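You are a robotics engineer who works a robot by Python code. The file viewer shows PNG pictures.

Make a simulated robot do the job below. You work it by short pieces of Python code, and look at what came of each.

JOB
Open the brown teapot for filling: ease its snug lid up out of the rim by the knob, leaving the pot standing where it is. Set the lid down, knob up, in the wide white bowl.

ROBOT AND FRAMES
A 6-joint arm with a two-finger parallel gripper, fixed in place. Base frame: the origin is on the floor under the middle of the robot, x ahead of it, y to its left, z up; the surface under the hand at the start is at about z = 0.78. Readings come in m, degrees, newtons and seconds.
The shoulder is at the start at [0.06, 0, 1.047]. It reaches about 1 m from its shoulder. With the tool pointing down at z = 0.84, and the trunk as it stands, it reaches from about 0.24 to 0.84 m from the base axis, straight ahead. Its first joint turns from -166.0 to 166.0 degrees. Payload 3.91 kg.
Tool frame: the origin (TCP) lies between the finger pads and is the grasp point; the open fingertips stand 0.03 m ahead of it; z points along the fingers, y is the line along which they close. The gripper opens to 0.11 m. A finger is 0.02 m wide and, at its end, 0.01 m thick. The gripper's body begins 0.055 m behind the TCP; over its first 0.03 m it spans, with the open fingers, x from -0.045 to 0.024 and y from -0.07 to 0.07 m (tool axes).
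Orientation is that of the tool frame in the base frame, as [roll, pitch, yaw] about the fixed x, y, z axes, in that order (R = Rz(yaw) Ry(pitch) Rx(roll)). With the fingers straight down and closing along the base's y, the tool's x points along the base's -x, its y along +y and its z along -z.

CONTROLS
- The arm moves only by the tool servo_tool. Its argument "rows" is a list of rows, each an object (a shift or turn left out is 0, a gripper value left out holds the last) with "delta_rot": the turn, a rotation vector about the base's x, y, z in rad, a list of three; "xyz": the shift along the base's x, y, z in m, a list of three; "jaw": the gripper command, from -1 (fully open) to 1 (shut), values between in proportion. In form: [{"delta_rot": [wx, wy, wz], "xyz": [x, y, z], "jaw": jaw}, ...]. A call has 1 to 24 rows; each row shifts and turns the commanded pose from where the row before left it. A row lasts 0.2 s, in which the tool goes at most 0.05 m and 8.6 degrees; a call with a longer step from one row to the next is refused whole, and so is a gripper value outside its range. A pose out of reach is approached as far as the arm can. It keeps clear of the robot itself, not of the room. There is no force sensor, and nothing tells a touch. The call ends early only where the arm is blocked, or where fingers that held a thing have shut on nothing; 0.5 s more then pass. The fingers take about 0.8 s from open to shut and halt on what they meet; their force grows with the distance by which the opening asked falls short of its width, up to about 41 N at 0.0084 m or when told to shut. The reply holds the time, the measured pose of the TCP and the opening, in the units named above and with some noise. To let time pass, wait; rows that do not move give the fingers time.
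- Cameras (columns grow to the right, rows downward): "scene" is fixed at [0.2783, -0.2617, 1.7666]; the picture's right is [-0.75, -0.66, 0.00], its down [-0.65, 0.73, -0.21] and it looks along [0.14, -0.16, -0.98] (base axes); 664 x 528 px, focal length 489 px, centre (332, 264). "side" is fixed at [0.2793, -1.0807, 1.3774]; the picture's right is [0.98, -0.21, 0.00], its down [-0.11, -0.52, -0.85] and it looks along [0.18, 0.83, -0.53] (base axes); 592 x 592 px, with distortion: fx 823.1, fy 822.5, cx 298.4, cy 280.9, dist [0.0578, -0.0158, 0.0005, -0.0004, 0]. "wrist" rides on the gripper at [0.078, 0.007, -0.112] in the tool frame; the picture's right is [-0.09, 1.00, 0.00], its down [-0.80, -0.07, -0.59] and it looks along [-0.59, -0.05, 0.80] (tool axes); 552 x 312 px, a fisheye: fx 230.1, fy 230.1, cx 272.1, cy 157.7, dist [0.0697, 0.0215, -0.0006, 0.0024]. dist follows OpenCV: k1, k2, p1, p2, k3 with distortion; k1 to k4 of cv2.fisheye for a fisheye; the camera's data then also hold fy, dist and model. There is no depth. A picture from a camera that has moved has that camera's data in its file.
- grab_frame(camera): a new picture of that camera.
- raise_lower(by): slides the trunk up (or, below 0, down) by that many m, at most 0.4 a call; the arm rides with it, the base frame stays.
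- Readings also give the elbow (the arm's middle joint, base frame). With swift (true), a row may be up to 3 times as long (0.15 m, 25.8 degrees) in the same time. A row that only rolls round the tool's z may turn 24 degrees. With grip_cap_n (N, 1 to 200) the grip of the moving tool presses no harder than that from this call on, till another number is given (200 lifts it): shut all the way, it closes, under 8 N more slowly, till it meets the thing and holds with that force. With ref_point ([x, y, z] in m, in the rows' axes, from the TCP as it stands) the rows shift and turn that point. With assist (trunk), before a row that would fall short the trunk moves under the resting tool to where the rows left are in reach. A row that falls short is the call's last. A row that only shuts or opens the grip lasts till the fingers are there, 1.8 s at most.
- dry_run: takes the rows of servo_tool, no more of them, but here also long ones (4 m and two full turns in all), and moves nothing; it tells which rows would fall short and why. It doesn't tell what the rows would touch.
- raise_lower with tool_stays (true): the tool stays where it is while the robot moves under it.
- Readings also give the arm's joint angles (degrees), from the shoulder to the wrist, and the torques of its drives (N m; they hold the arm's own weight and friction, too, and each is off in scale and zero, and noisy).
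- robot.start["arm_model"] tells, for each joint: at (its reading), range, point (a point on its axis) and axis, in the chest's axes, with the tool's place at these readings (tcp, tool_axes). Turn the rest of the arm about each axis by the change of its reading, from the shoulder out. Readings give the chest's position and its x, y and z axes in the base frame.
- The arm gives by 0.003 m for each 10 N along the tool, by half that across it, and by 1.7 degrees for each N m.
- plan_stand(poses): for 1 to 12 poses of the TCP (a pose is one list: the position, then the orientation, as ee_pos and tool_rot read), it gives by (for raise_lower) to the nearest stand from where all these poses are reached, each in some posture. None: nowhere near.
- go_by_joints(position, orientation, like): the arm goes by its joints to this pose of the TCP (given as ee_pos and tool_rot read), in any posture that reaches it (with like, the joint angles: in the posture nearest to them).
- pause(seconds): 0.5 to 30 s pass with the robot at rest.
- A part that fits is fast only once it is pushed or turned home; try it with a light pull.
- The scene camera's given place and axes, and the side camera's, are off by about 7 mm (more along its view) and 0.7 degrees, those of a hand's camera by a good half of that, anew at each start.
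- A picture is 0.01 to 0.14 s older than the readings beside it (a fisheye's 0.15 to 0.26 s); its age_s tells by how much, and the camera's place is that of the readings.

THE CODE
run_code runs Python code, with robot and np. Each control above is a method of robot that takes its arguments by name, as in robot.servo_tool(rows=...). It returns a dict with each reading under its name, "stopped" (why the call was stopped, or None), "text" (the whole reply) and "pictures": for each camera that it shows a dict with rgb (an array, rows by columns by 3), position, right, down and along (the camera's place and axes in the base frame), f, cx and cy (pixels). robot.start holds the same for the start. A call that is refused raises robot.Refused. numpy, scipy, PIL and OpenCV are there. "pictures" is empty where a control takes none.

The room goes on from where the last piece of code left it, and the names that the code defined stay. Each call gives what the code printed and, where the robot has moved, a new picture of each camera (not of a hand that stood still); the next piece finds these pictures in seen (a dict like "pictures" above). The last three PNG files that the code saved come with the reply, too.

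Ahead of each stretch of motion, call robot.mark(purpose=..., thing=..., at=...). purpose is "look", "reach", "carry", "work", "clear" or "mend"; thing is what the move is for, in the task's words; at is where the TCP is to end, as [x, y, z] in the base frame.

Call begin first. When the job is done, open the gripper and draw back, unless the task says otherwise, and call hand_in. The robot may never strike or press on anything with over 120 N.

Request:
begin()

```text
The code runs in /workdir/runs/start0.
time_s: 0.0
ee_pos: [0.4694, -0.2516, 1.124]
tool_rot: [180.0, 0.0, -179.9]
grip_width: 0.1101
joint angles: [23.8, 24.9, 0.0, 77.9, 0.0, 77.2, -23.7]
joint torques: [-1.18, -16.52, -0.5, -8.65, -0.82, -0.01, 0.02]
elbow: [0.1847, -0.054, 1.4568]
trunk travel left (down, up): [-0.462, 0.078]
chest position: [0.0016, -0.0002, 1.0472]
chest axes: [[1.0, -0.0004, -0.0008], [0.0004, 1.0, 0.0007], [0.0008, -0.0007, 1.0]]
at 0 s; pictures: scene, wrist, side
```

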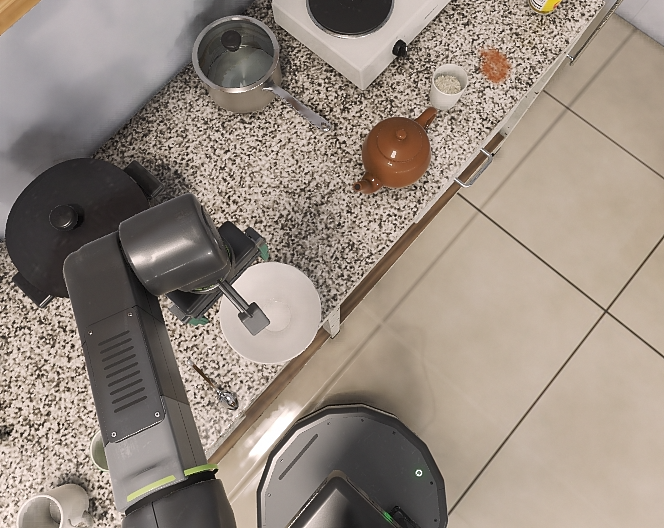

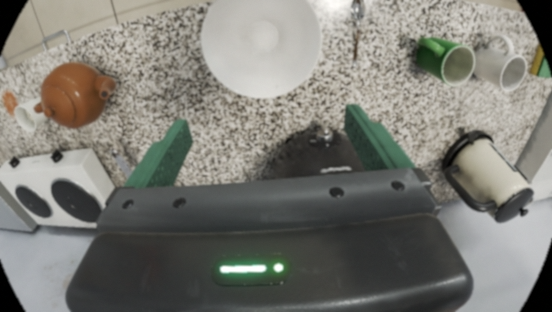

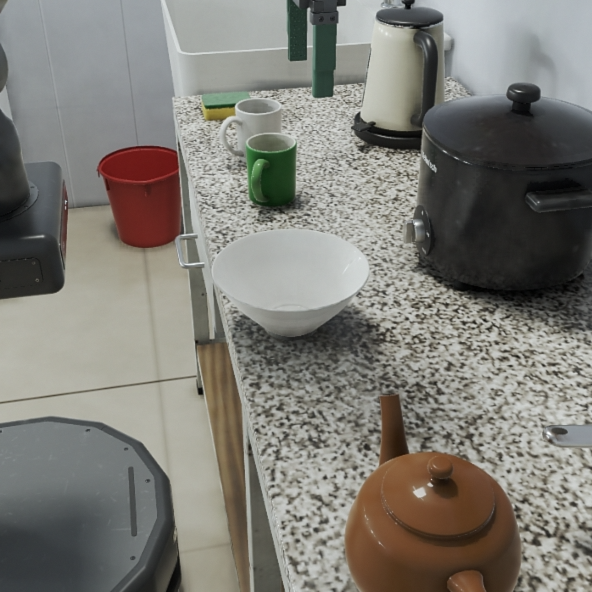

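```python
import cv2, numpy as np
from PIL import Image
S=robot.start
print(S.keys())
for k,v in S['pictures'].items():
    print(k,{a:(b if a!='rgb' else b.shape) for a,b in v.items()})
print(S['arm_model'])
def crop(p,box,s,name):
    im=Image.fromarray(p['rgb']).crop(box); im=im.resize((im.width*s,im.height*s),Image.BICUBIC); im.save(name)
P=S['pictures']
crop(P['scene'],(340,90,460,210),8,'a.png')
crop(P['side'],(330,380,542,592),5,'b.png')
crop(P['wrist'],(20,40,140,150),8,'c.png')
```

```text
dict_keys(['stopped', 'text', 'time_s', 'ee_pos', 'tool_rot', 'grip_width', 'joint angles', 'joint torques', 'elbow', 'trunk travel left (down, up)', 'chest position', 'chest axes', 'pictures', 'arm_model'])
scene {'position': array([ 0.2783, -0.2617,  1.7666]), 'right': array([-0.7471, -0.6647,  0.    ]), 'down': array([-0.6501,  0.7307, -0.2087]), 'along': array([ 0.1387, -0.1559, -0.978 ]), 'f': 489.3, 'cx': 332.0, 'cy': 264.0, 'age_s': 0.094, 'rgb': (528, 664, 3)}
wrist {'position': array([ 0.3928, -0.2433,  1.2364]), 'right': array([0.0892, 0.996 , 0.0011]), 'down': array([ 0.8014, -0.0725,  0.5938]), 'along': array([ 0.5915, -0.052 , -0.8046]), 'f': 230.1, 'cx': 272.1, 'cy': 157.7, 'fy': 230.1, 'dist': array([ 0.0697,  0.0215, -0.0006,  0.0024]), 'model': 'fisheye', 'age_s': 0.227, 'rgb': (312, 552, 3)}
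side {'position': array([ 0.2793, -1.0807,  1.3774]), 'right': array([ 0.9784, -0.2069,  0.    ]), 'down': array([-0.1103, -0.5215, -0.8461]), 'along': array([ 0.1751,  0.8278, -0.533 ]), 'f': 823.1, 'cx': 298.4, 'cy': 280.9, 'fy': 822.5, 'dist': array([ 0.0578, -0.0158,  0.0005, -0.0004,  0.    ]), 'model': 'radial', 'age_s': 0.107, 'rgb': (592, 592, 3)}
{'at': [23.76, 24.9, 0.0, 77.91, 0.0, 77.18, -23.74], 'range': [[-164.0, 164.0], [-84.0, 118.0], [0.0, 0.0], [2.0, 152.0], [-164.0, 164.0], [-115.0, 115.0], [-172.0, 172.0]], 'point': [[0.0593, 0.0006, -0.1798], [0.0592, 0.0007, 0.0002], [0.1088, -0.0211, 0.1172], [0.1831, -0.0537, 0.4114], [0.2758, -0.0945, 0.3372], [0.4681, -0.2503, 0.2831], [0.4681, -0.2504, 0.2131]], 'axis': [[0.0008, -0.0007, -1.0], [0.4029, 0.9152, -0.0003], [0.0, 0.0, 0.0], [0.4029, 0.9152, -0.0003], [0.8926, -0.393, -0.2208], [0.4029, 0.9152, -0.0004], [0.0008, -0.0008, -1.0]], 'slides': [False, False, False, False, False, False, False], 'tcp': [0.4682, -0.2505, 0.0781], 'tool_axes': [[-1.0, 0.0004, -0.0008], [0.0004, 1.0, -0.0008], [0.0008, -0.0008, -1.0]]}
at 0 s; pictures: a.png, b.png, c.png
```

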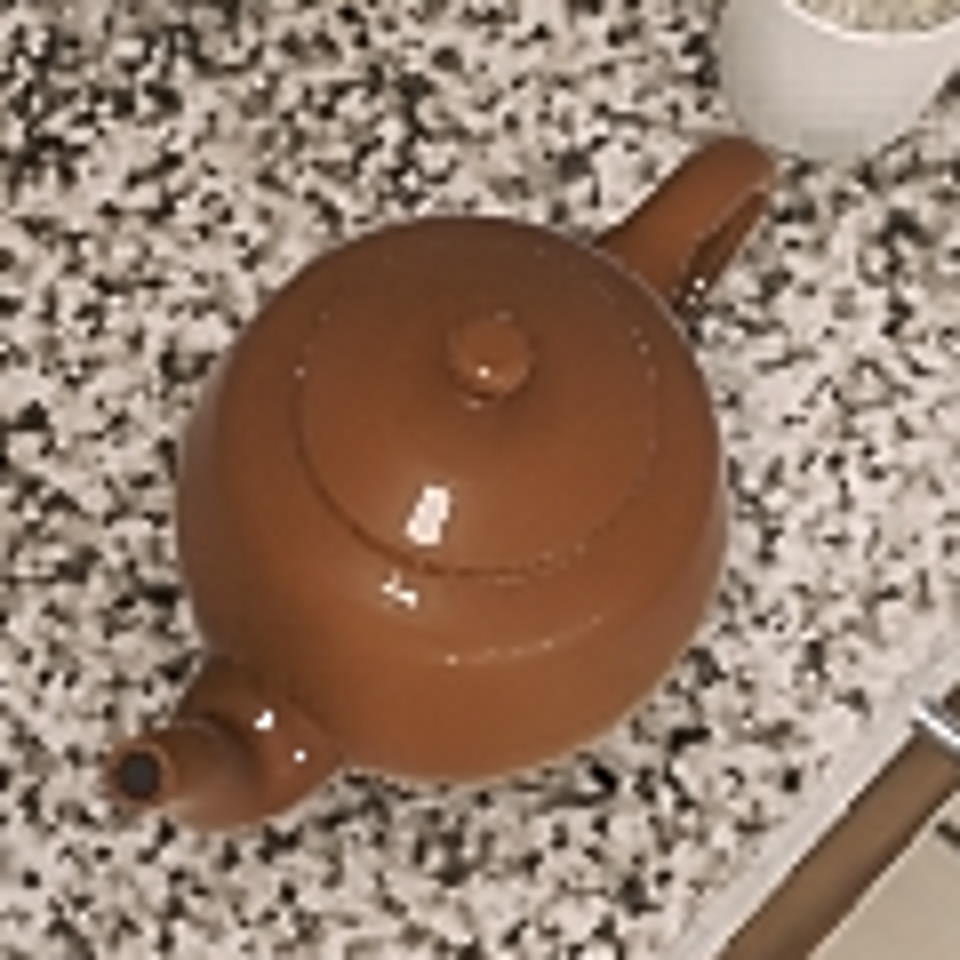

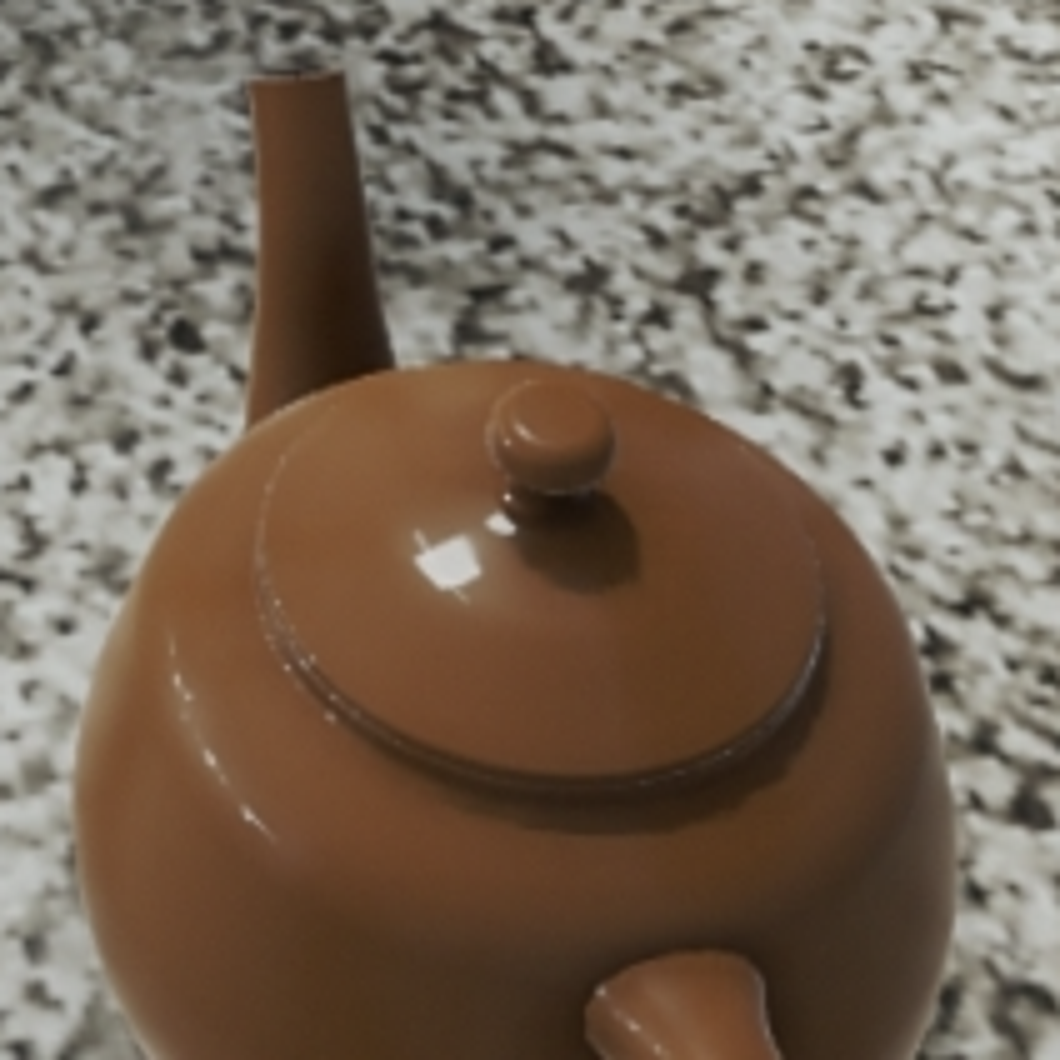

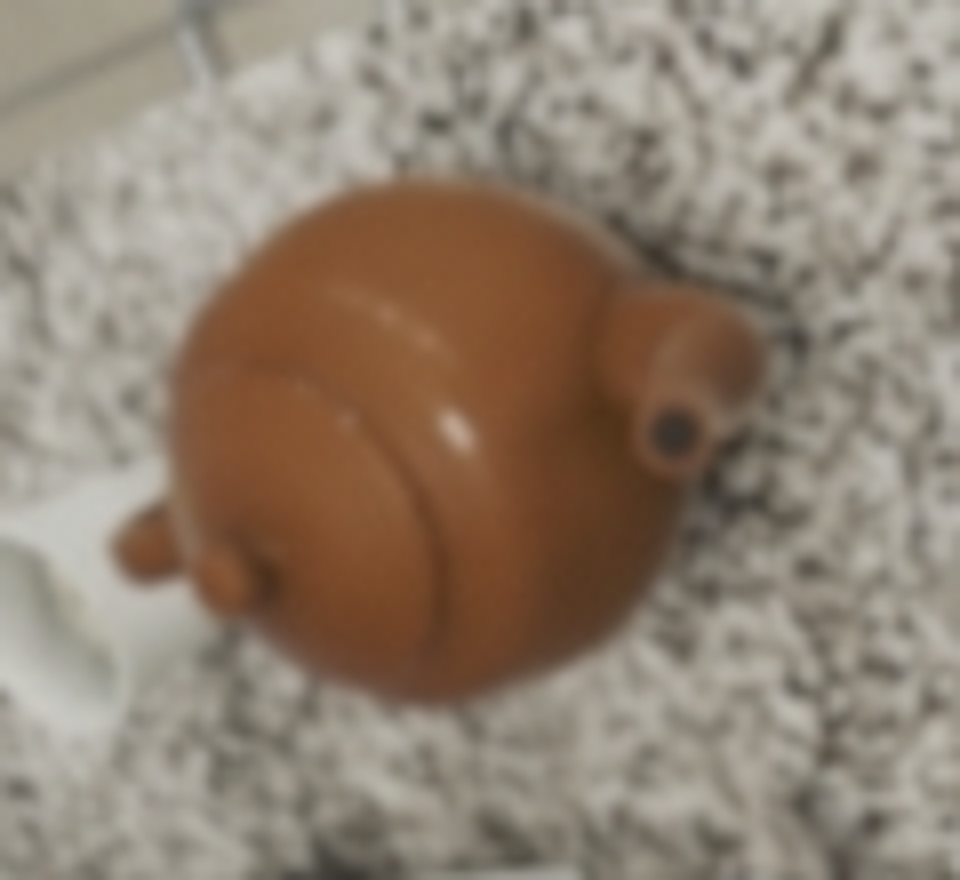

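```python
def KD(p):
    K=np.array([[p['f'],0,p['cx']],[0,p.get('fy',p['f']),p['cy']],[0,0,1.]])
    return K,np.array(p.get('dist',np.zeros(5)),float)
def Rm(p): return np.array([p['right'],p['down'],p['along']])
def ray(p,uv):
    K,D=KD(p); a=np.array(uv,float).reshape(1,1,2)
    n=(cv2.fisheye.undistortPoints(a,K,D) if p.get('model')=='fisheye' else cv2.undistortPoints(a,K,D)).ravel()
    d=Rm(p).T@np.array([n[0],n[1],1]); return np.array(p['position']),d/np.linalg.norm(d)
def proj(p,X):
    K,D=KD(p); X=np.atleast_2d(X); c=((X-p['position'])@Rm(p).T).reshape(-1,1,3)
    z=np.zeros(3)
    return (cv2.fisheye.projectPoints(c,z,z,K,D)[0] if p.get('model')=='fisheye' else cv2.projectPoints(c,z,z,K,D)[0]).reshape(-1,2)
def tri(*obs):
    A=np.zeros((3,3));b=np.zeros(3);rs=[]
    for p,uv in obs:
        o,d=ray(p,uv);M=np.eye(3)-np.outer(d,d);A+=M;b+=M@o;rs.append((o,M))
    X=np.linalg.solve(A,b);return X.round(4),[round(float(np.linalg.norm(M@(X-o))),4) for o,M in rs]
def atz(p,uv,z):
    o,d=ray(p,uv);return (o+d*(z-o[2])/d[2])
sc,si,wr=P['scene'],P['side'],P['wrist']
ksc=(340+489/8-.5,90+355/8-.5);ksi=(330+551/5-.5,380+436/5-.5);kwr=(20+224/8-.5,40+580/8-.5)
print('knob',tri((sc,ksc),(si,ksi)),tri((sc,ksc),(si,ksi),(wr,kwr)),tri((si,ksi),(wr,kwr)))
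ssc=(340+138/8-.5,90+775/8-.5);ssi=(330+297/5-.5,380+74/5-.5);swr=(20+676/8-.5,40+433/8-.5)
print('spout',tri((sc,ssc),(si,ssi)),tri((sc,ssc),(si,ssi),(wr,swr)))
crop(sc,(160,210,340,380),6,'a.png')
crop(si,(195,210,385,360),5,'b.png')
crop(wr,(120,0,440,200),3,'c.png')
```

```text
knob (array([ 0.4703, -0.6646,  0.9311]), [0.0046, 0.0046]) (array([ 0.4724, -0.6642,  0.9309]), [0.0065, 0.0028, 0.0038]) (array([ 0.4757, -0.6641,  0.9313]), [0.0005, 0.0005])
spout (array([ 0.4704, -0.5428,  0.9003]), [0.005, 0.005]) (array([ 0.4725, -0.5423,  0.9   ]), [0.007, 0.003, 0.004])
at 0 s; pictures: a.png, b.png, c.png
```

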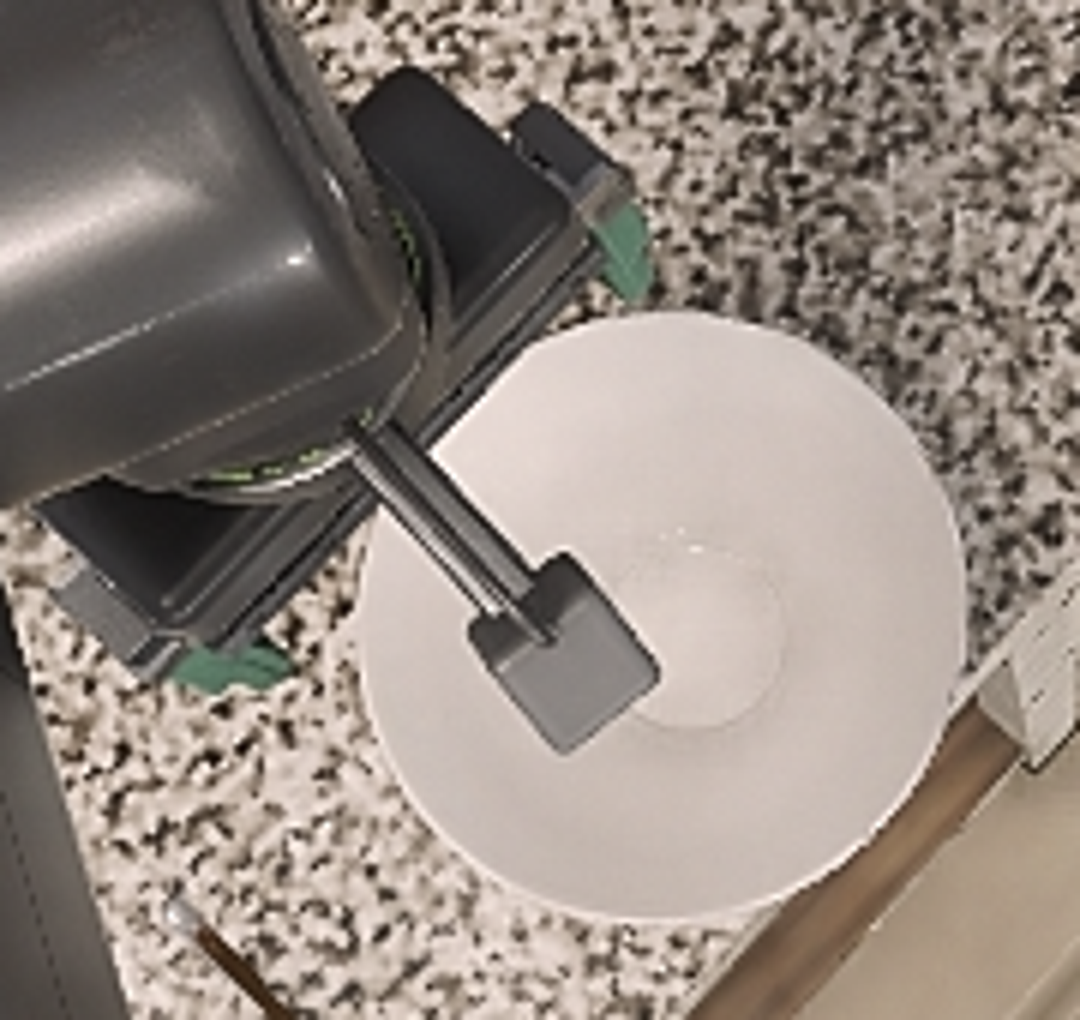

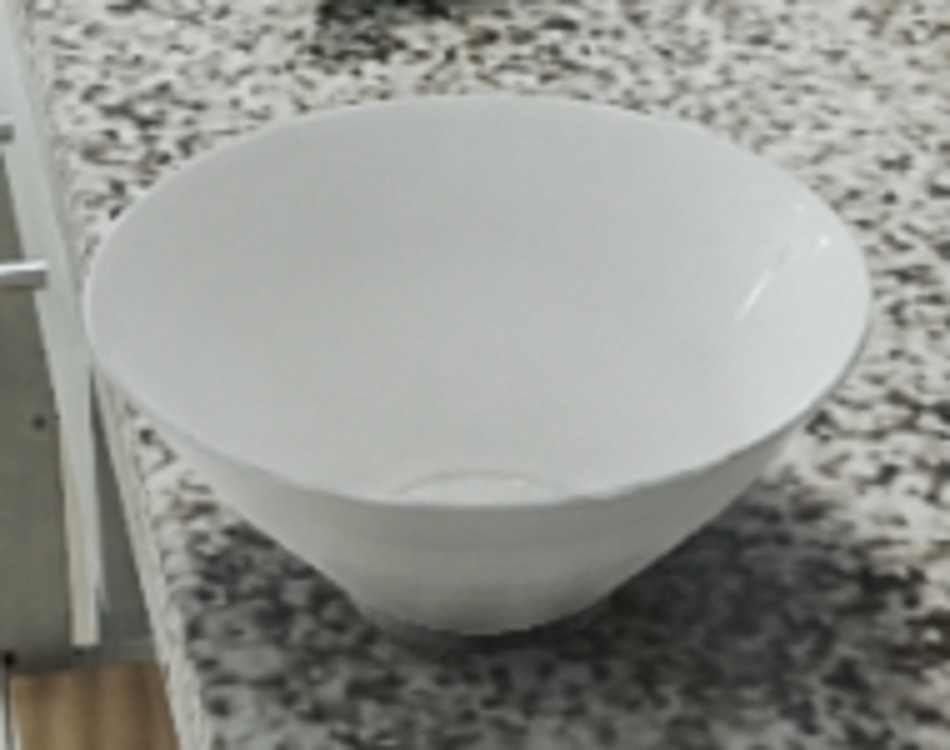

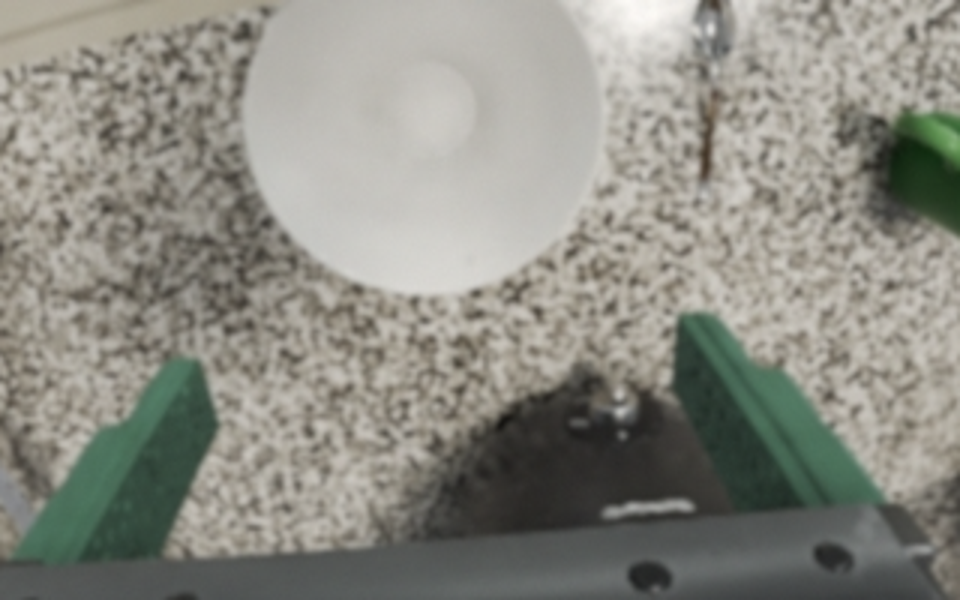

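```python
from scipy.optimize import least_squares
from scipy.spatial.transform import Rotation as Ro
def un(pts,x0,y0,s): return [(x0+a/s-.5,y0+b/s-.5) for a,b in pts]
b_sc=un([(680,312),(800,338),(900,425),(965,570),(955,700),(880,830),(780,900),(660,920),(520,885),(410,785),(360,640),(378,520),(540,342)],160,210,6)
b_si=un([(85,305),(115,222),(200,158),(330,112),(480,95),(620,108),(740,147),(835,215),(872,300),(835,385),(740,455),(600,498),(470,507),(330,492),(200,447),(115,380)],195,210,5)
b_wr=un([(275,10),(245,100),(260,190),(320,262),(420,295),(520,268),(585,200),(605,115),(590,40),(560,0)],120,0,3)
def fitc(obs,x0):
    def f(x):
        return [np.linalg.norm(atz(p,uv,x[2])[:2]-x[:2])-x[3] for p,pts in obs for uv in pts]
    r=least_squares(f,x0);return r.x.round(4),np.std(r.fun).round(4)
for o in ([(sc,b_sc),(si,b_si)],[(wr,b_wr),(si,b_si)],[(sc,b_sc),(wr,b_wr),(si,b_si)]):
    print('bowl',fitc(o,[.44,-.26,.85,.09]))
l_sc=un([(300,372),(305,450),(350,525),(430,570),(520,572),(580,548),(650,450),(645,348),(610,290),(540,245),(385,258),(325,315)],340,90,8)
l_si=un([(283,455),(258,560),(280,645),(340,712),(440,768),(570,793),(690,773),(780,718),(822,630),(815,550)],330,380,5)
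l_wr=un([(210,372),(280,372),(350,415),(410,490),(438,570),(435,640)],20,40,8)
for o in ([(sc,l_sc),(si,l_si)],[(wr,l_wr),(si,l_si)],[(sc,l_sc),(wr,l_wr),(si,l_si)]):
    print('lid',fitc(o,[.47,-.66,.9,.04]))
print('bowl floor',tri((sc,un([(700,640)],160,210,6)[0]),(wr,un([(430,110)],120,0,3)[0])))
for z in (.78,.785,.79,.795):
    print(z,atz(si,un([(480,470)],195,210,5)[0],z),atz(wr,un([(430,110)],120,0,3)[0],z),atz(wr,un([(478,110)],120,0,3)[0],z))
tcp=np.array(S['ee_pos'])
tips=np.array([tcp+[sx*.01,sy*.055,-.03] for sy in(-1,1) for sx in (-1,1)])
print(proj(si,tips)); print((proj(wr,tips)-[120,0]+.5)*3); print((proj(sc,tips)-[160,210]+.5)*6)
crop(si,(260,0,370,110),8,'a.png')
d=np.dot(np.array([.475,-.664,.931])-si['position'],si['along']);print(d,128/5*d/823)
```

```text
bowl (array([ 0.437 , -0.2636,  0.8731,  0.0932]), np.float64(0.0041))
bowl (array([ 0.4421, -0.2649,  0.8735,  0.0926]), np.float64(0.0007))
bowl (array([ 0.438 , -0.2642,  0.8734,  0.093 ]), np.float64(0.0039))
lid (array([ 0.4699, -0.6651,  0.9052,  0.0429]), np.float64(0.0035))
lid (array([ 0.4756, -0.6648,  0.9046,  0.0429]), np.float64(0.0009))
lid (array([ 0.4714, -0.665 ,  0.9047,  0.0428]), np.float64(0.0037))
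bowl floor (array([ 0.4572, -0.2678,  0.637 ]), [0.0056, 0.0056])
0.78 [ 0.45401602 -0.20491077  0.78      ] [ 0.44511226 -0.26484729  0.78      ] [ 0.44782989 -0.23501954  0.78      ]
0.785 [ 0.45255372 -0.21224078  0.785     ] [ 0.44453916 -0.26461124  0.785     ] [ 0.44722702 -0.23511026  0.785     ]
0.79 [ 0.45109142 -0.21957079  0.79      ] [ 0.44396607 -0.26437518  0.79      ] [ 0.44662416 -0.23520097  0.79      ]
0.795 [ 0.44962911 -0.22690079  0.795     ] [ 0.44339297 -0.26413912  0.795     ] [ 0.44602129 -0.23529169  0.795     ]
[[314.46849165  96.86387389]
 [333.93277872  95.42471546]
 [292.31468116  63.23626582]
 [309.94870192  62.07656845]]
[[216.23893603 362.41135233]
 [237.57793351 432.65589793]
 [686.21764924 323.61100746]
 [679.41226199 398.62079675]]
[[586.26164086 283.72426406]
 [524.73108822 228.79213761]
 [255.76005907 633.36509796]
 [194.02467064 575.60276614]]
0.61714253 0.01919665706925881
at 0 s; pictures: a.png
```

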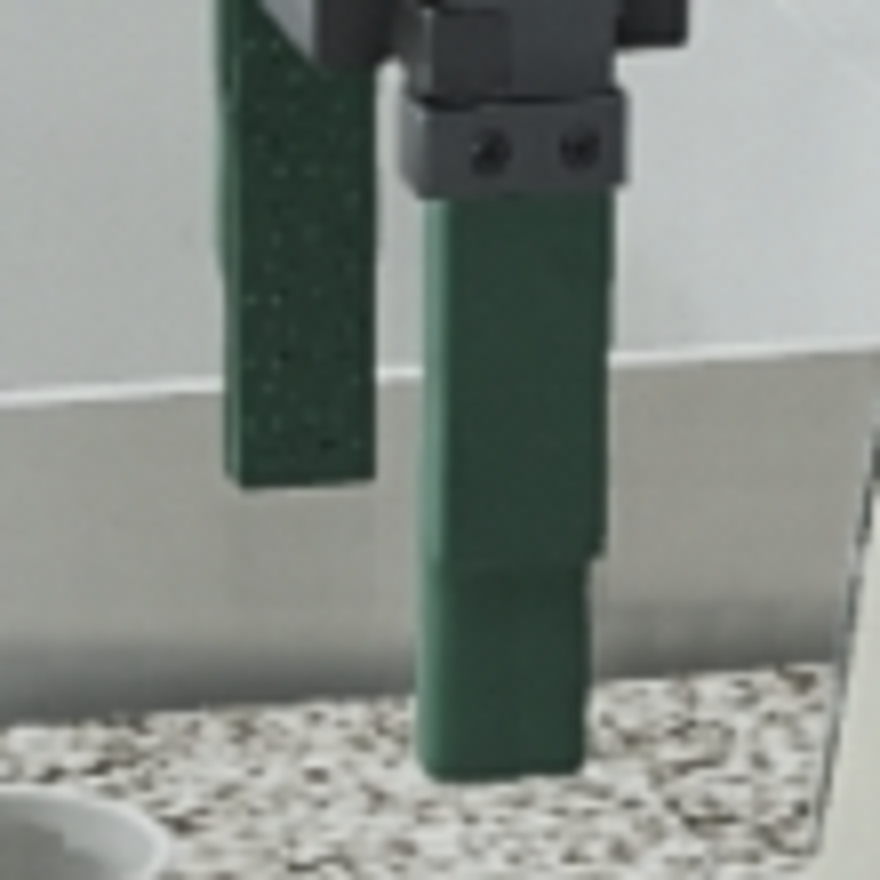

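```python
def ease(n):
    t=np.linspace(0,1,n+1);return (1-np.cos(np.pi*t))/2
def line(d,n,j0=None,j1=None,rot=(0,0,0)):
    s=ease(n);rows=[]
    for i in range(n):
        r={'xyz':(np.array(d)*(s[i+1]-s[i])).tolist(),'delta_rot':(np.array(rot,float)*(s[i+1]-s[i])).tolist()}
        if j1 is not None: r['jaw']=float(j0+(j1-j0)*(i+1)/n)
        rows.append(r)
    return rows
goal=np.array([.477,-.664,.995])
rows=line(goal-tcp,15,-1,.15)
print(robot.dry_run(rows=rows+[{'xyz':[0,0,-.05]}])['text'])
robot.mark(purpose='reach',thing='knob of the teapot lid',at=[.477,-.664,.951])
r=robot.servo_tool(rows=rows);print(r['text'],list(r['pictures']))
```

```text
would fall short: row 14 (row 14: joint 3 at its end (1 is at the shoulder); short by 0.005 m and 0.0 degrees; another posture of the arm reaches the last pose; with assist the robot looks for a place from which the rows are in reach)
time_s: 3.3
ee_pos: [0.4774, -0.6555, 0.9977]
tool_rot: [-179.9, 0.1, -179.8]
grip_width: 0.051
joint angles: [52.7, 76.8, 0.0, 3.7, 0.0, 99.2, -52.9]
joint torques: [-1.45, -32.7, -0.46, -9.01, -0.95, -0.1, 0.05]
elbow: [0.3065, -0.3262, 1.1927]
out of reach, approached as far as the arm can: row 14 (row 14: joint 3 at its end (1 is at the shoulder); short by 0.004 m and 0.0 degrees)
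joints allow a turn about the tool's z of: [220.0, -120.0]
trunk travel left (down, up): [-0.462, 0.078]
chest position: [0.0012, -0.002, 1.0463]
chest axes: [[1.0, 0.0, -0.0011], [0.0, 1.0, 0.0023], [0.0011, -0.0023, 1.0]] []
at 3 s; pictures: scene, wrist, side
```

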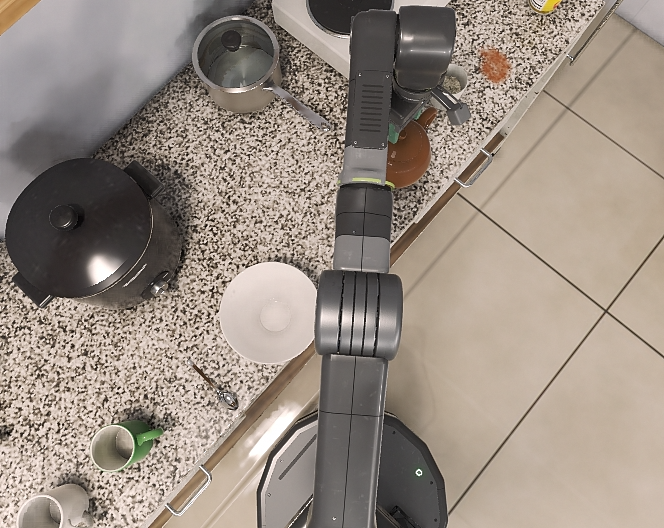

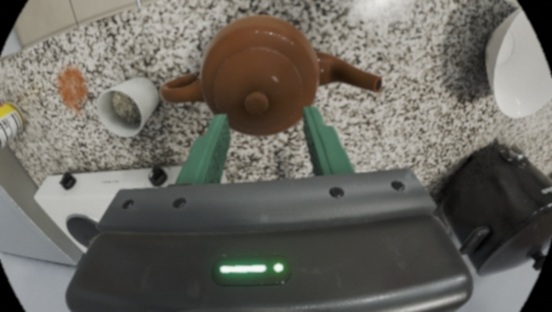

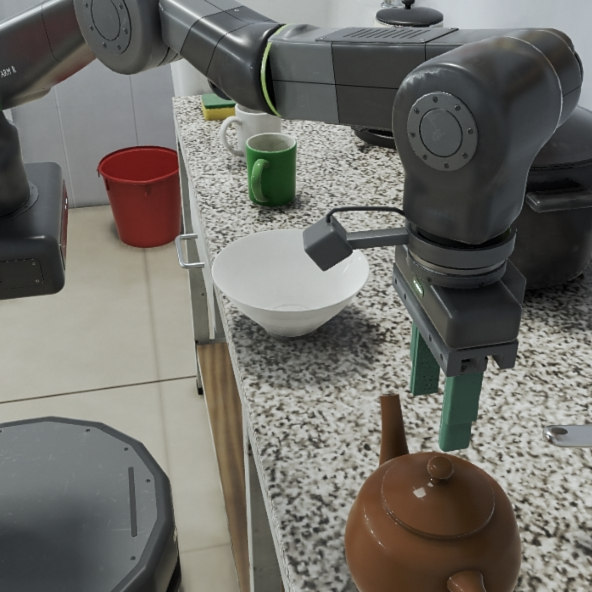

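```python
P1=dict(seen);r1=r
crop(P1['wrist'],(190,10,350,160),6,'a.png')
crop(P1['side'],(370,350,510,550),5,'b.png')
crop(P1['scene'],(210,250,340,380),6,'c.png')
print({k:v for k,v in P1['wrist'].items() if k!='rgb'})
print(robot.plan_stand(poses=[[.477,-.664,.95,180,0,180],[.477,-.664,1.0,180,0,180],[.444,-.264,.88,180,0,180]])['text'])
```

```text
{'position': array([ 0.3988, -0.6473,  1.1088]), 'right': array([ 0.0853,  0.9963, -0.0026]), 'down': array([ 0.8004, -0.067 ,  0.5957]), 'along': array([ 0.5934, -0.0529, -0.8032]), 'f': 230.1, 'cx': 272.1, 'cy': 157.7, 'fy': 230.1, 'dist': array([ 0.0697,  0.0215, -0.0006,  0.0024]), 'model': 'fisheye', 'age_s': 0.252}
by: None
at 3 s; pictures: scene, wrist, side, a.png, b.png, c.png
```

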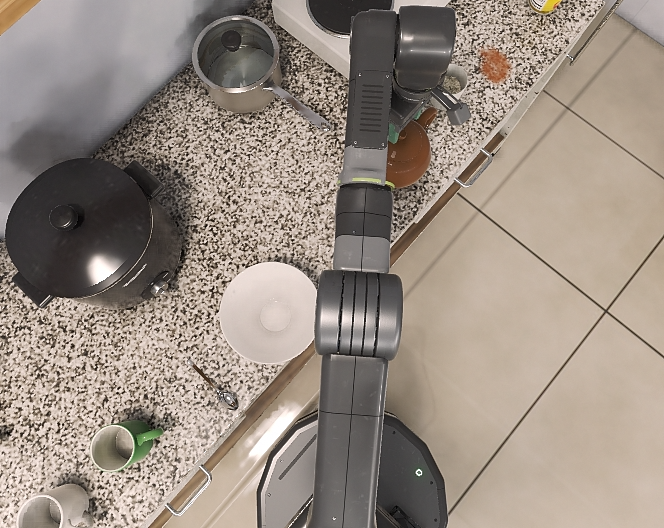

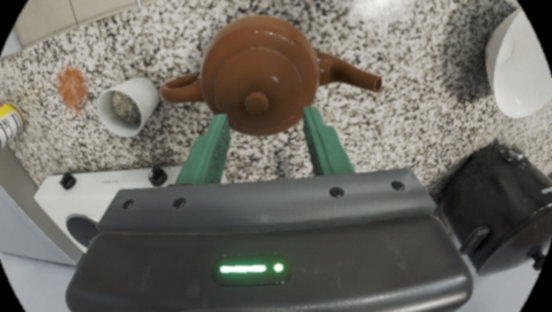

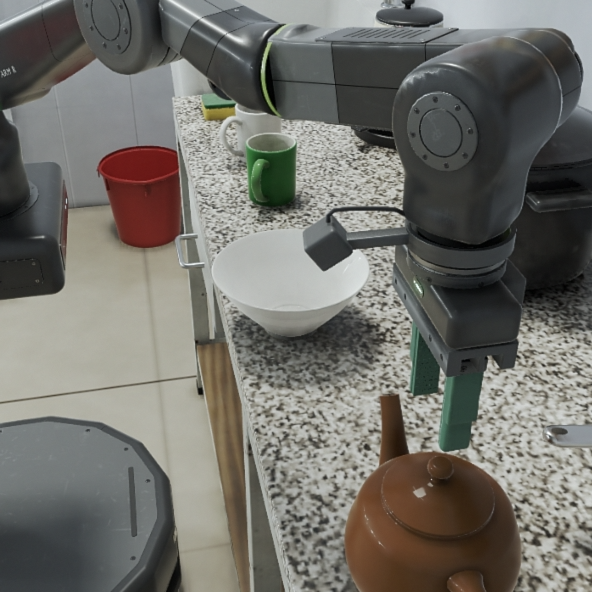

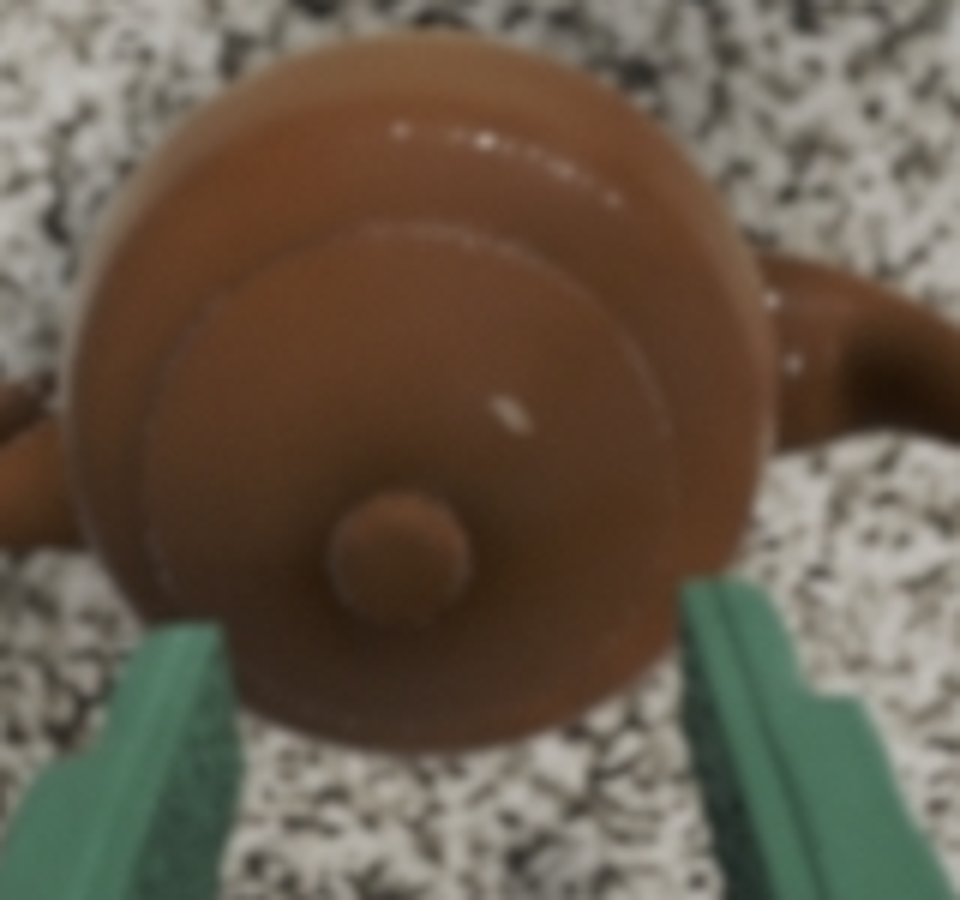

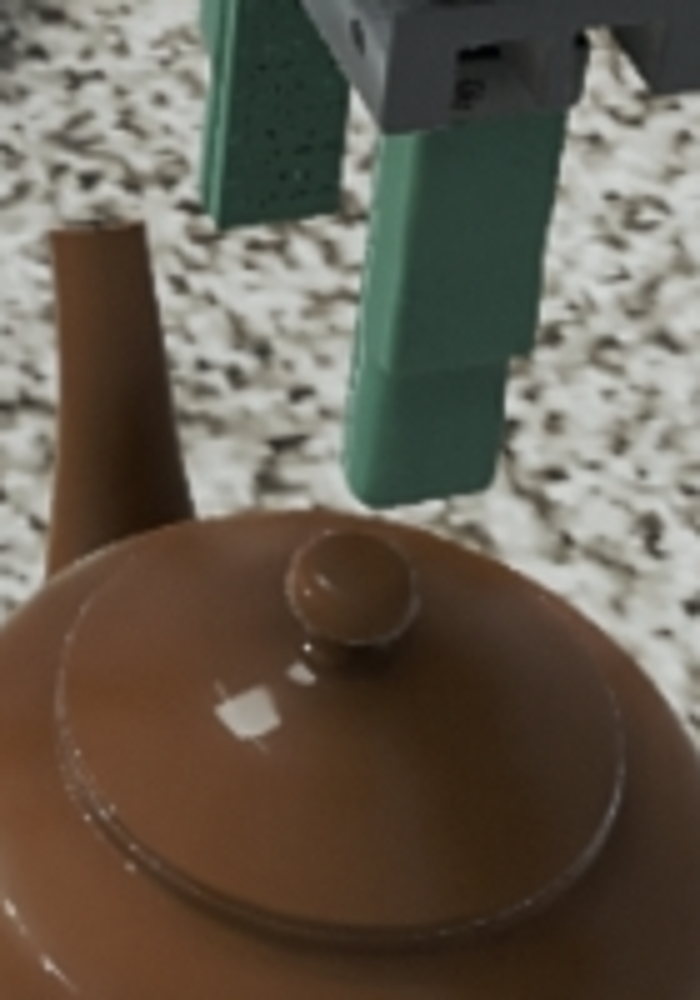

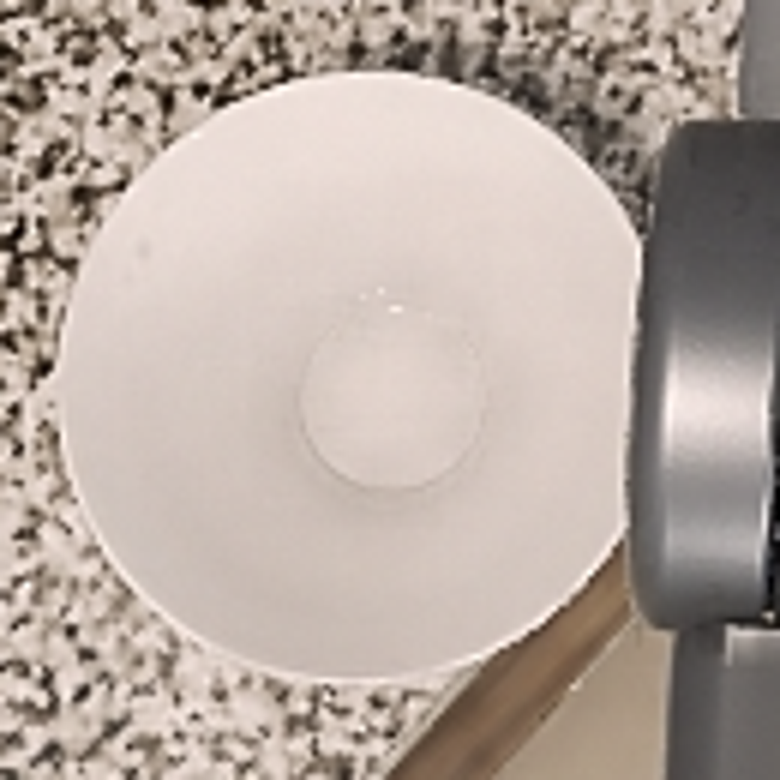

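```python
def RT(r): return Ro.from_euler('xyz',r['tool_rot'],degrees=True).as_matrix(),np.array(r['ee_pos'])
def corr(p,c):
    q=dict(p);M=Rm(p);M2=Ro.from_rotvec(c[3:]).as_matrix()@M
    q['position']=np.array(p['position'])+M.T@c[:3];q['right'],q['down'],q['along']=M2;return q
def tip(r,sx,sy,hw,dz=.03):
    R_,t=RT(r);return t+R_@np.array([sx*hw,sy*r['grip_width']/2,dz])
w1=P1['wrist']
tipobs=[('w',wr,S,[(1,-1),(-1,-1),(1,1),(-1,1)],un([(198,360),(218,425),(678,316),(672,390)],120,0,3)),
('w',w1,r1,[(1,-1),(-1,-1),(1,1),(-1,1)],un([(220,622),(244,755),(680,584),(680,715)],190,10,6)),
('s',si,S,[(1,1),(-1,1)],un([(240,490),(375,482)],260,0,8)),
('s',si,r1,[(1,1),(-1,1)],un([(219,229),(338,212)],370,350,5))]
kobs=[('c',sc,ksc),('s',si,un([(352,587)],370,350,5)[0]),('w',wr,kwr),('w',w1,un([(400,560)],190,10,6)[0])]
sobs=[('c',sc,ssc),('s',si,ssi),('w',wr,swr),('w',w1,(378.5,87.5))]
l_w1=un([(165,590),(143,480),(165,365),(225,290),(310,242),(410,226),(510,245),(590,295),(650,380),(677,480)],190,10,6)
lobs=[('c',sc,l_sc),('s',si,l_si),('w',wr,l_wr),('w',w1,l_w1)]
bobs=[('c',sc,b_sc),('s',si,b_si),('w',wr,b_wr)]
def circ_res(q,pts,c):
    out=[]
    for uv in pts:
        X=atz(q,uv,c[2]);v=X[:2]-c[:2];Y=np.r_[c[:2]+v/np.linalg.norm(v)*c[3],c[2]]
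        out+=list(proj(q,Y)[0]-uv)
    return out
def res(x):
    C={'s':x[0:6],'c':x[6:12],'w':x[12:18]};o=[]
    for k,s in(('s',1),('c',1),('w',.55)): o+=list(C[k][:3]/(.005*s))+list(C[k][3:]/(.009*s))
    for k,p,r_,ss,uvs in tipobs:
        for (sx,sy),uv in zip(ss,uvs): o+=list((proj(corr(p,C[k]),tip(r_,sx,sy,x[32]))[0]-uv)/.8)
    for ob,X in((kobs,x[18:21]),(sobs,x[21:24])):
        for k,p,uv in ob:o+=list((proj(corr(p,C[k]),X)[0]-uv)/.6)
    for ob,c in((lobs,x[24:28]),(bobs,x[28:32])):
        for k,p,pts in ob:o+=list(np.array(circ_res(corr(p,C[k]),pts,c))/1.)
    return np.array(o)
x0=np.r_[np.zeros(18),.476,-.664,.93,.475,-.542,.9,.476,-.664,.904,.043,.443,-.264,.873,.093,.009]
f=least_squares(res,x0,x_scale=.005);X=f.x
np.set_printoptions(suppress=True,precision=4)
sd=np.sqrt(np.diag(np.linalg.inv(f.jac.T@f.jac)))
for n,a,b in(('side',0,6),('scene',6,12),('wrist',12,18),('knob',18,21),('spout',21,24),('lid',24,28),('bowl',28,32),('hw',32,33)):print(n,X[a:b],sd[a:b])
print(np.std(f.fun),f.fun[18:58])
C={'side':X[0:6],'scene':X[6:12],'wrist':X[12:18]}
for z in(.95,.96,.97,.98,.99):print(z,robot.plan_stand(poses=[[X[18],X[19],z,180,0,180]])['text'])
print(robot.dry_run(rows=[{'xyz':(np.r_[X[18:20],.95]-r1['ee_pos']).tolist()}])['text'])
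```

```text
side [ 0.0012  0.0027 -0.0051  0.0017 -0.0034  0.0027] [0.0024 0.0024 0.0024 0.0031 0.0031 0.0028]
scene [-0.003  -0.0033  0.0014 -0.0048  0.0105 -0.0048] [0.0042 0.0042 0.0023 0.0045 0.0045 0.003 ]
wrist [ 0.0027  0.0036  0.0036 -0.0045 -0.0044 -0.0038] [0.0005 0.0006 0.0006 0.0035 0.0025 0.0019]
knob [ 0.4803 -0.6648  0.9238] [0.0005 0.0005 0.001 ]
spout [ 0.4816 -0.5423  0.8934] [0.0006 0.0008 0.001 ]
lid [ 0.4804 -0.6654  0.8971  0.0436] [0.0005 0.0004 0.001  0.0003]
bowl [ 0.4472 -0.2607  0.8653  0.0939] [0.0009 0.0009 0.0011 0.0003]
hw [0.0091] [0.0002]
0.7534810591185171 [ 0.0936 -2.9426  0.3354 -2.6242 -1.0556 -2.555  -0.7439 -3.9116  0.5551
  2.4943  1.6219  3.2967 -0.8204  2.1924 -0.1366  4.4279  0.3267 -0.4271
 -0.7816 -0.4226  0.5272 -0.1631 -0.9051  0.1052  0.1841  0.0554 -0.792
  0.3291  0.0948 -0.6051  0.0329  1.3205 -0.1792 -0.6344  1.4516  0.3707
 -0.442   0.4017  1.2504 -1.8605]
0.95 by: None
0.96 by: None
0.97 by: None
0.98 by: None
0.99 by: None
every row is in reach
at 3 s; pictures: scene, wrist, side
```

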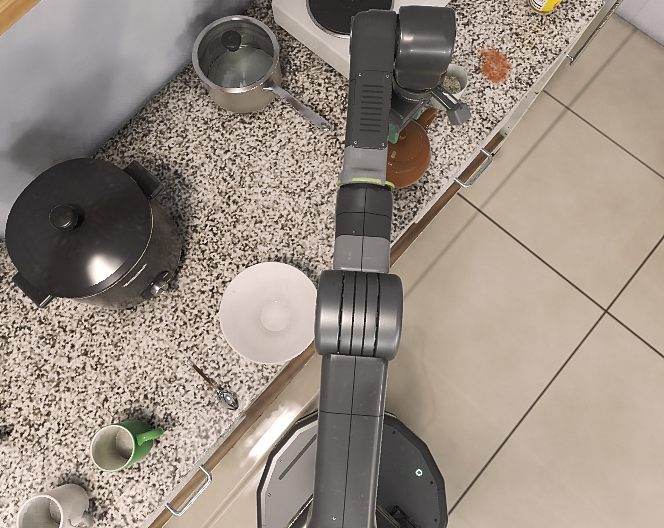

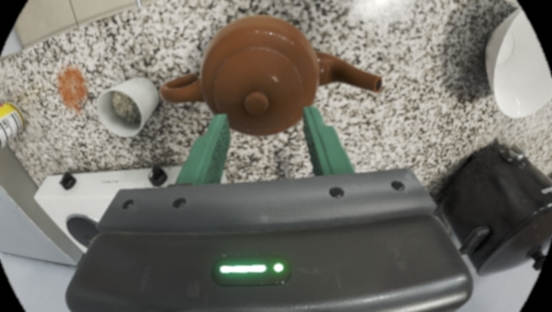

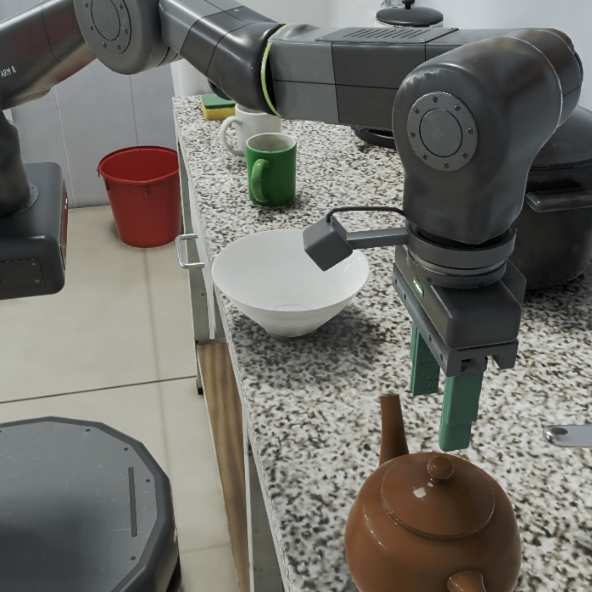

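```python
G=[robot.grab_frame(camera='wrist') for i in range(6)]
print(G[0]['text'],G[0].keys())
for g in G:
    p=g['pictures']['wrist'];print(g.get('ee_pos'),p['position'],p['along'],p['right'])
avg=np.mean([g['pictures']['wrist']['rgb'] for g in G],0)
crop({'rgb':np.clip((avg/255)**.7*255,0,255).astype('uint8')},(190,10,350,160),6,'a.png')
crop({'rgb':((avg+wr['rgb'])/2).astype('uint8')},(100,80,450,300),3,'b.png')
```

```text
taken dict_keys(['stopped', 'text', 'taken', 'pictures'])
None [ 0.3988 -0.6473  1.1088] [ 0.5934 -0.0529 -0.8032] [ 0.0853  0.9963 -0.0026]
None [ 0.3988 -0.6473  1.1088] [ 0.5934 -0.0529 -0.8032] [ 0.0853  0.9963 -0.0026]
None [ 0.3988 -0.6473  1.1088] [ 0.5934 -0.0529 -0.8032] [ 0.0853  0.9963 -0.0026]
None [ 0.3988 -0.6473  1.1088] [ 0.5934 -0.0529 -0.8032] [ 0.0853  0.9963 -0.0026]
None [ 0.3988 -0.6473  1.1088] [ 0.5934 -0.0529 -0.8032] [ 0.0853  0.9963 -0.0026]
None [ 0.3988 -0.6473  1.1088] [ 0.5934 -0.0529 -0.8032] [ 0.0853  0.9963 -0.0026]
at 3 s; pictures: a.png, b.png
```

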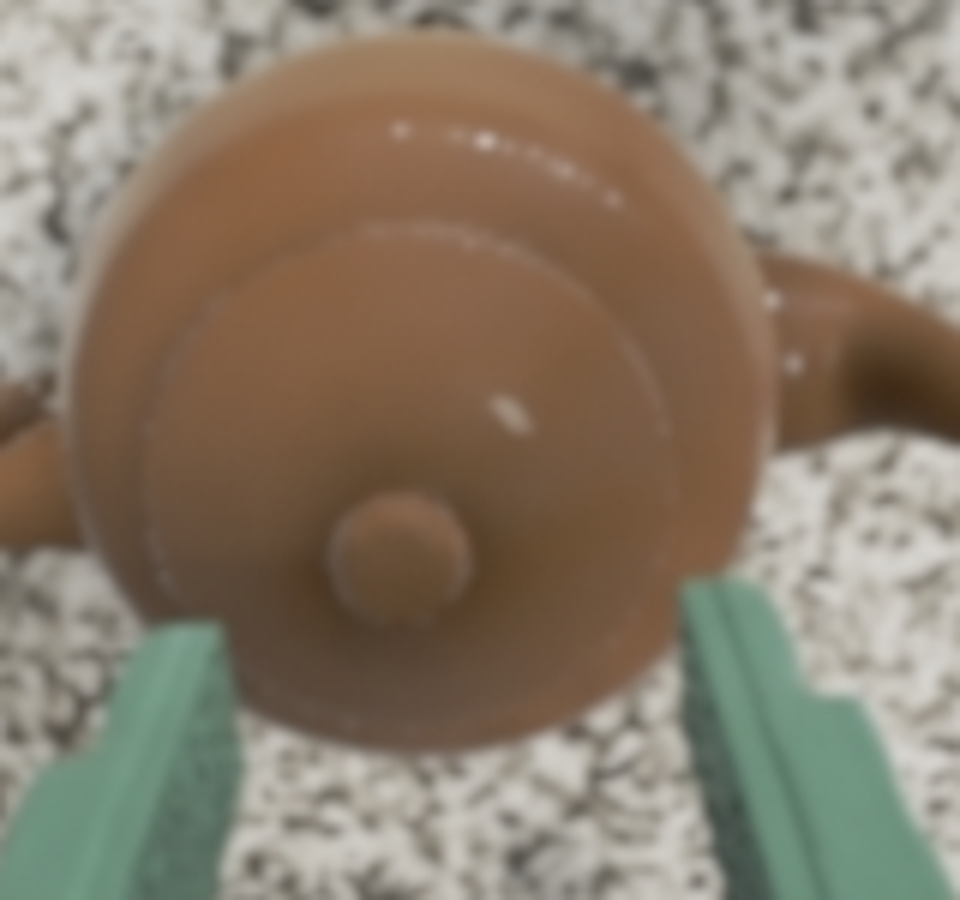

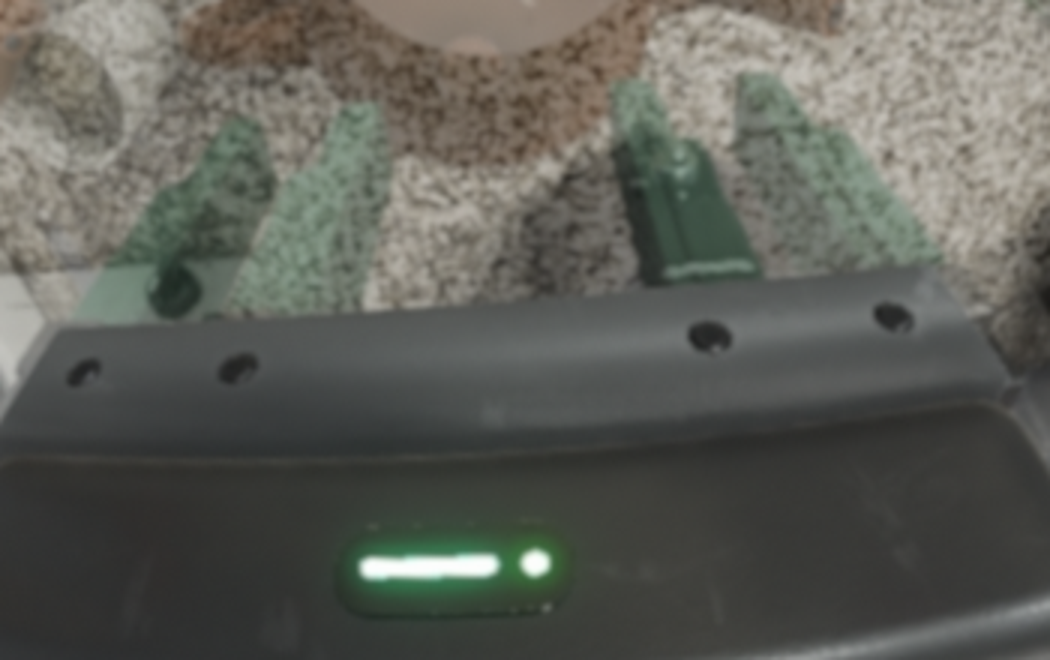

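```python
R0=Ro.from_euler('xyz',[180,0,-179.95],degrees=True).as_matrix()
Mct=Rm(wr)@R0
def toolpose(p,w):
    R_=Ro.from_matrix(Rm(p).T@Mct)
    return {'tool_rot':R_.as_euler('xyz',degrees=True),'ee_pos':p['position']-R_.apply([.078,.007,-.112]),'grip_width':w}
T0,T1=toolpose(wr,.11),toolpose(w1,.051);print(T0,T1)
tipobs=[(k,p,(T0 if r_ is S else T1),ss,uv) for k,p,r_,ss,uv in tipobs]
f=least_squares(res,x0,x_scale=.005);X=f.x
sd=np.sqrt(np.diag(np.linalg.inv(f.jac.T@f.jac)))
for n,a,b in(('side',0,6),('scene',6,12),('wrist',12,18),('knob',18,21),('spout',21,24),('lid',24,28),('bowl',28,32),('hw',32,33)):print(n,X[a:b],sd[a:b])
print(np.std(f.fun),f.fun[18:58])
C={'side':X[0:6],'scene':X[6:12],'wrist':X[12:18]}
sic=corr(si,C['side'])
avs=np.mean([robot.grab_frame(camera='side')['pictures']['side']['rgb'] for i in range(5)],0)
def overlay(rgb,q,box,s,circles,name,pts=[]):
    im=np.array(Image.fromarray(rgb).crop(box).resize(((box[2]-box[0])*s,(box[3]-box[1])*s),Image.BICUBIC))
    th=np.linspace(0,2*np.pi,40)
    for c,col in circles:
        uv=proj(q,np.c_[c[0]+c[3]*np.cos(th),c[1]+c[3]*np.sin(th),c[2]+0*th])
        for u in (uv-box[:2]+.5)*s: cv2.circle(im,(int(u[0]),int(u[1])),2,col,-1)
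    for Xp in pts:
        u=(proj(q,Xp)[0]-box[:2]+.5)*s;cv2.circle(im,(int(u[0]),int(u[1])),3,(255,0,0),-1)
    Image.fromarray(im).save(name)
k=X[18:21]
g=lambda a:np.clip((a/255)**.6*255,0,255).astype('uint8')
overlay(g(avs),sic,(410,440,470,505),14,[((k[0],k[1],k[2],.0097),(0,255,0)),((k[0],k[1],k[2]-.012,.007),(0,255,255))],'a.png')
overlay(g(si['rgb']),sic,(410,440,470,505),14,[],'b.png')
```

```text
{'tool_rot': array([-180.  ,    0.  , -179.95]), 'ee_pos': array([ 0.4708, -0.2502,  1.1244]), 'grip_width': 0.11} {'tool_rot': array([-179.7737,    0.1182, -179.7259]), 'ee_pos': array([ 0.4771, -0.6544,  0.997 ]), 'grip_width': 0.051}
side [ 0.0004  0.0034 -0.0043  0.0001 -0.0046  0.0008] [0.0024 0.0024 0.0025 0.0031 0.0031 0.0028]
scene [-0.0033 -0.0032  0.0013 -0.004   0.0116 -0.0061] [0.0042 0.0042 0.0023 0.0045 0.0045 0.003 ]
wrist [ 0.0038  0.0038  0.0039 -0.0049 -0.0052 -0.0045] [0.0005 0.0006 0.0006 0.0035 0.0025 0.0019]
knob [ 0.4807 -0.6635  0.9231] [0.0005 0.0005 0.001 ]
spout [ 0.482  -0.5409  0.8929] [0.0006 0.0008 0.001 ]
lid [ 0.4807 -0.6642  0.8963  0.0435] [0.0005 0.0004 0.001  0.0003]
bowl [ 0.4479 -0.2593  0.8654  0.0939] [0.0009 0.0009 0.0011 0.0003]
hw [0.0091] [0.0002]
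0.5522071710035461 [ 0.5808 -1.0282  0.8121 -0.7637 -0.6806 -0.4643 -0.4431 -1.9195  0.2039
  0.9635  1.3153  1.8571 -1.2471  0.3845 -0.4814  2.7103  0.6493 -0.6231
 -0.472  -0.6374 -0.2909  0.2636 -1.7582  0.4456  0.1527  0.013  -0.362
  0.1498  0.0457 -0.6378  0.0265  0.7855 -0.2413 -0.5951  1.567   0.2399
 -0.4091  0.4631  1.1434 -2.0813]
at 3 s; pictures: a.png, b.png
```

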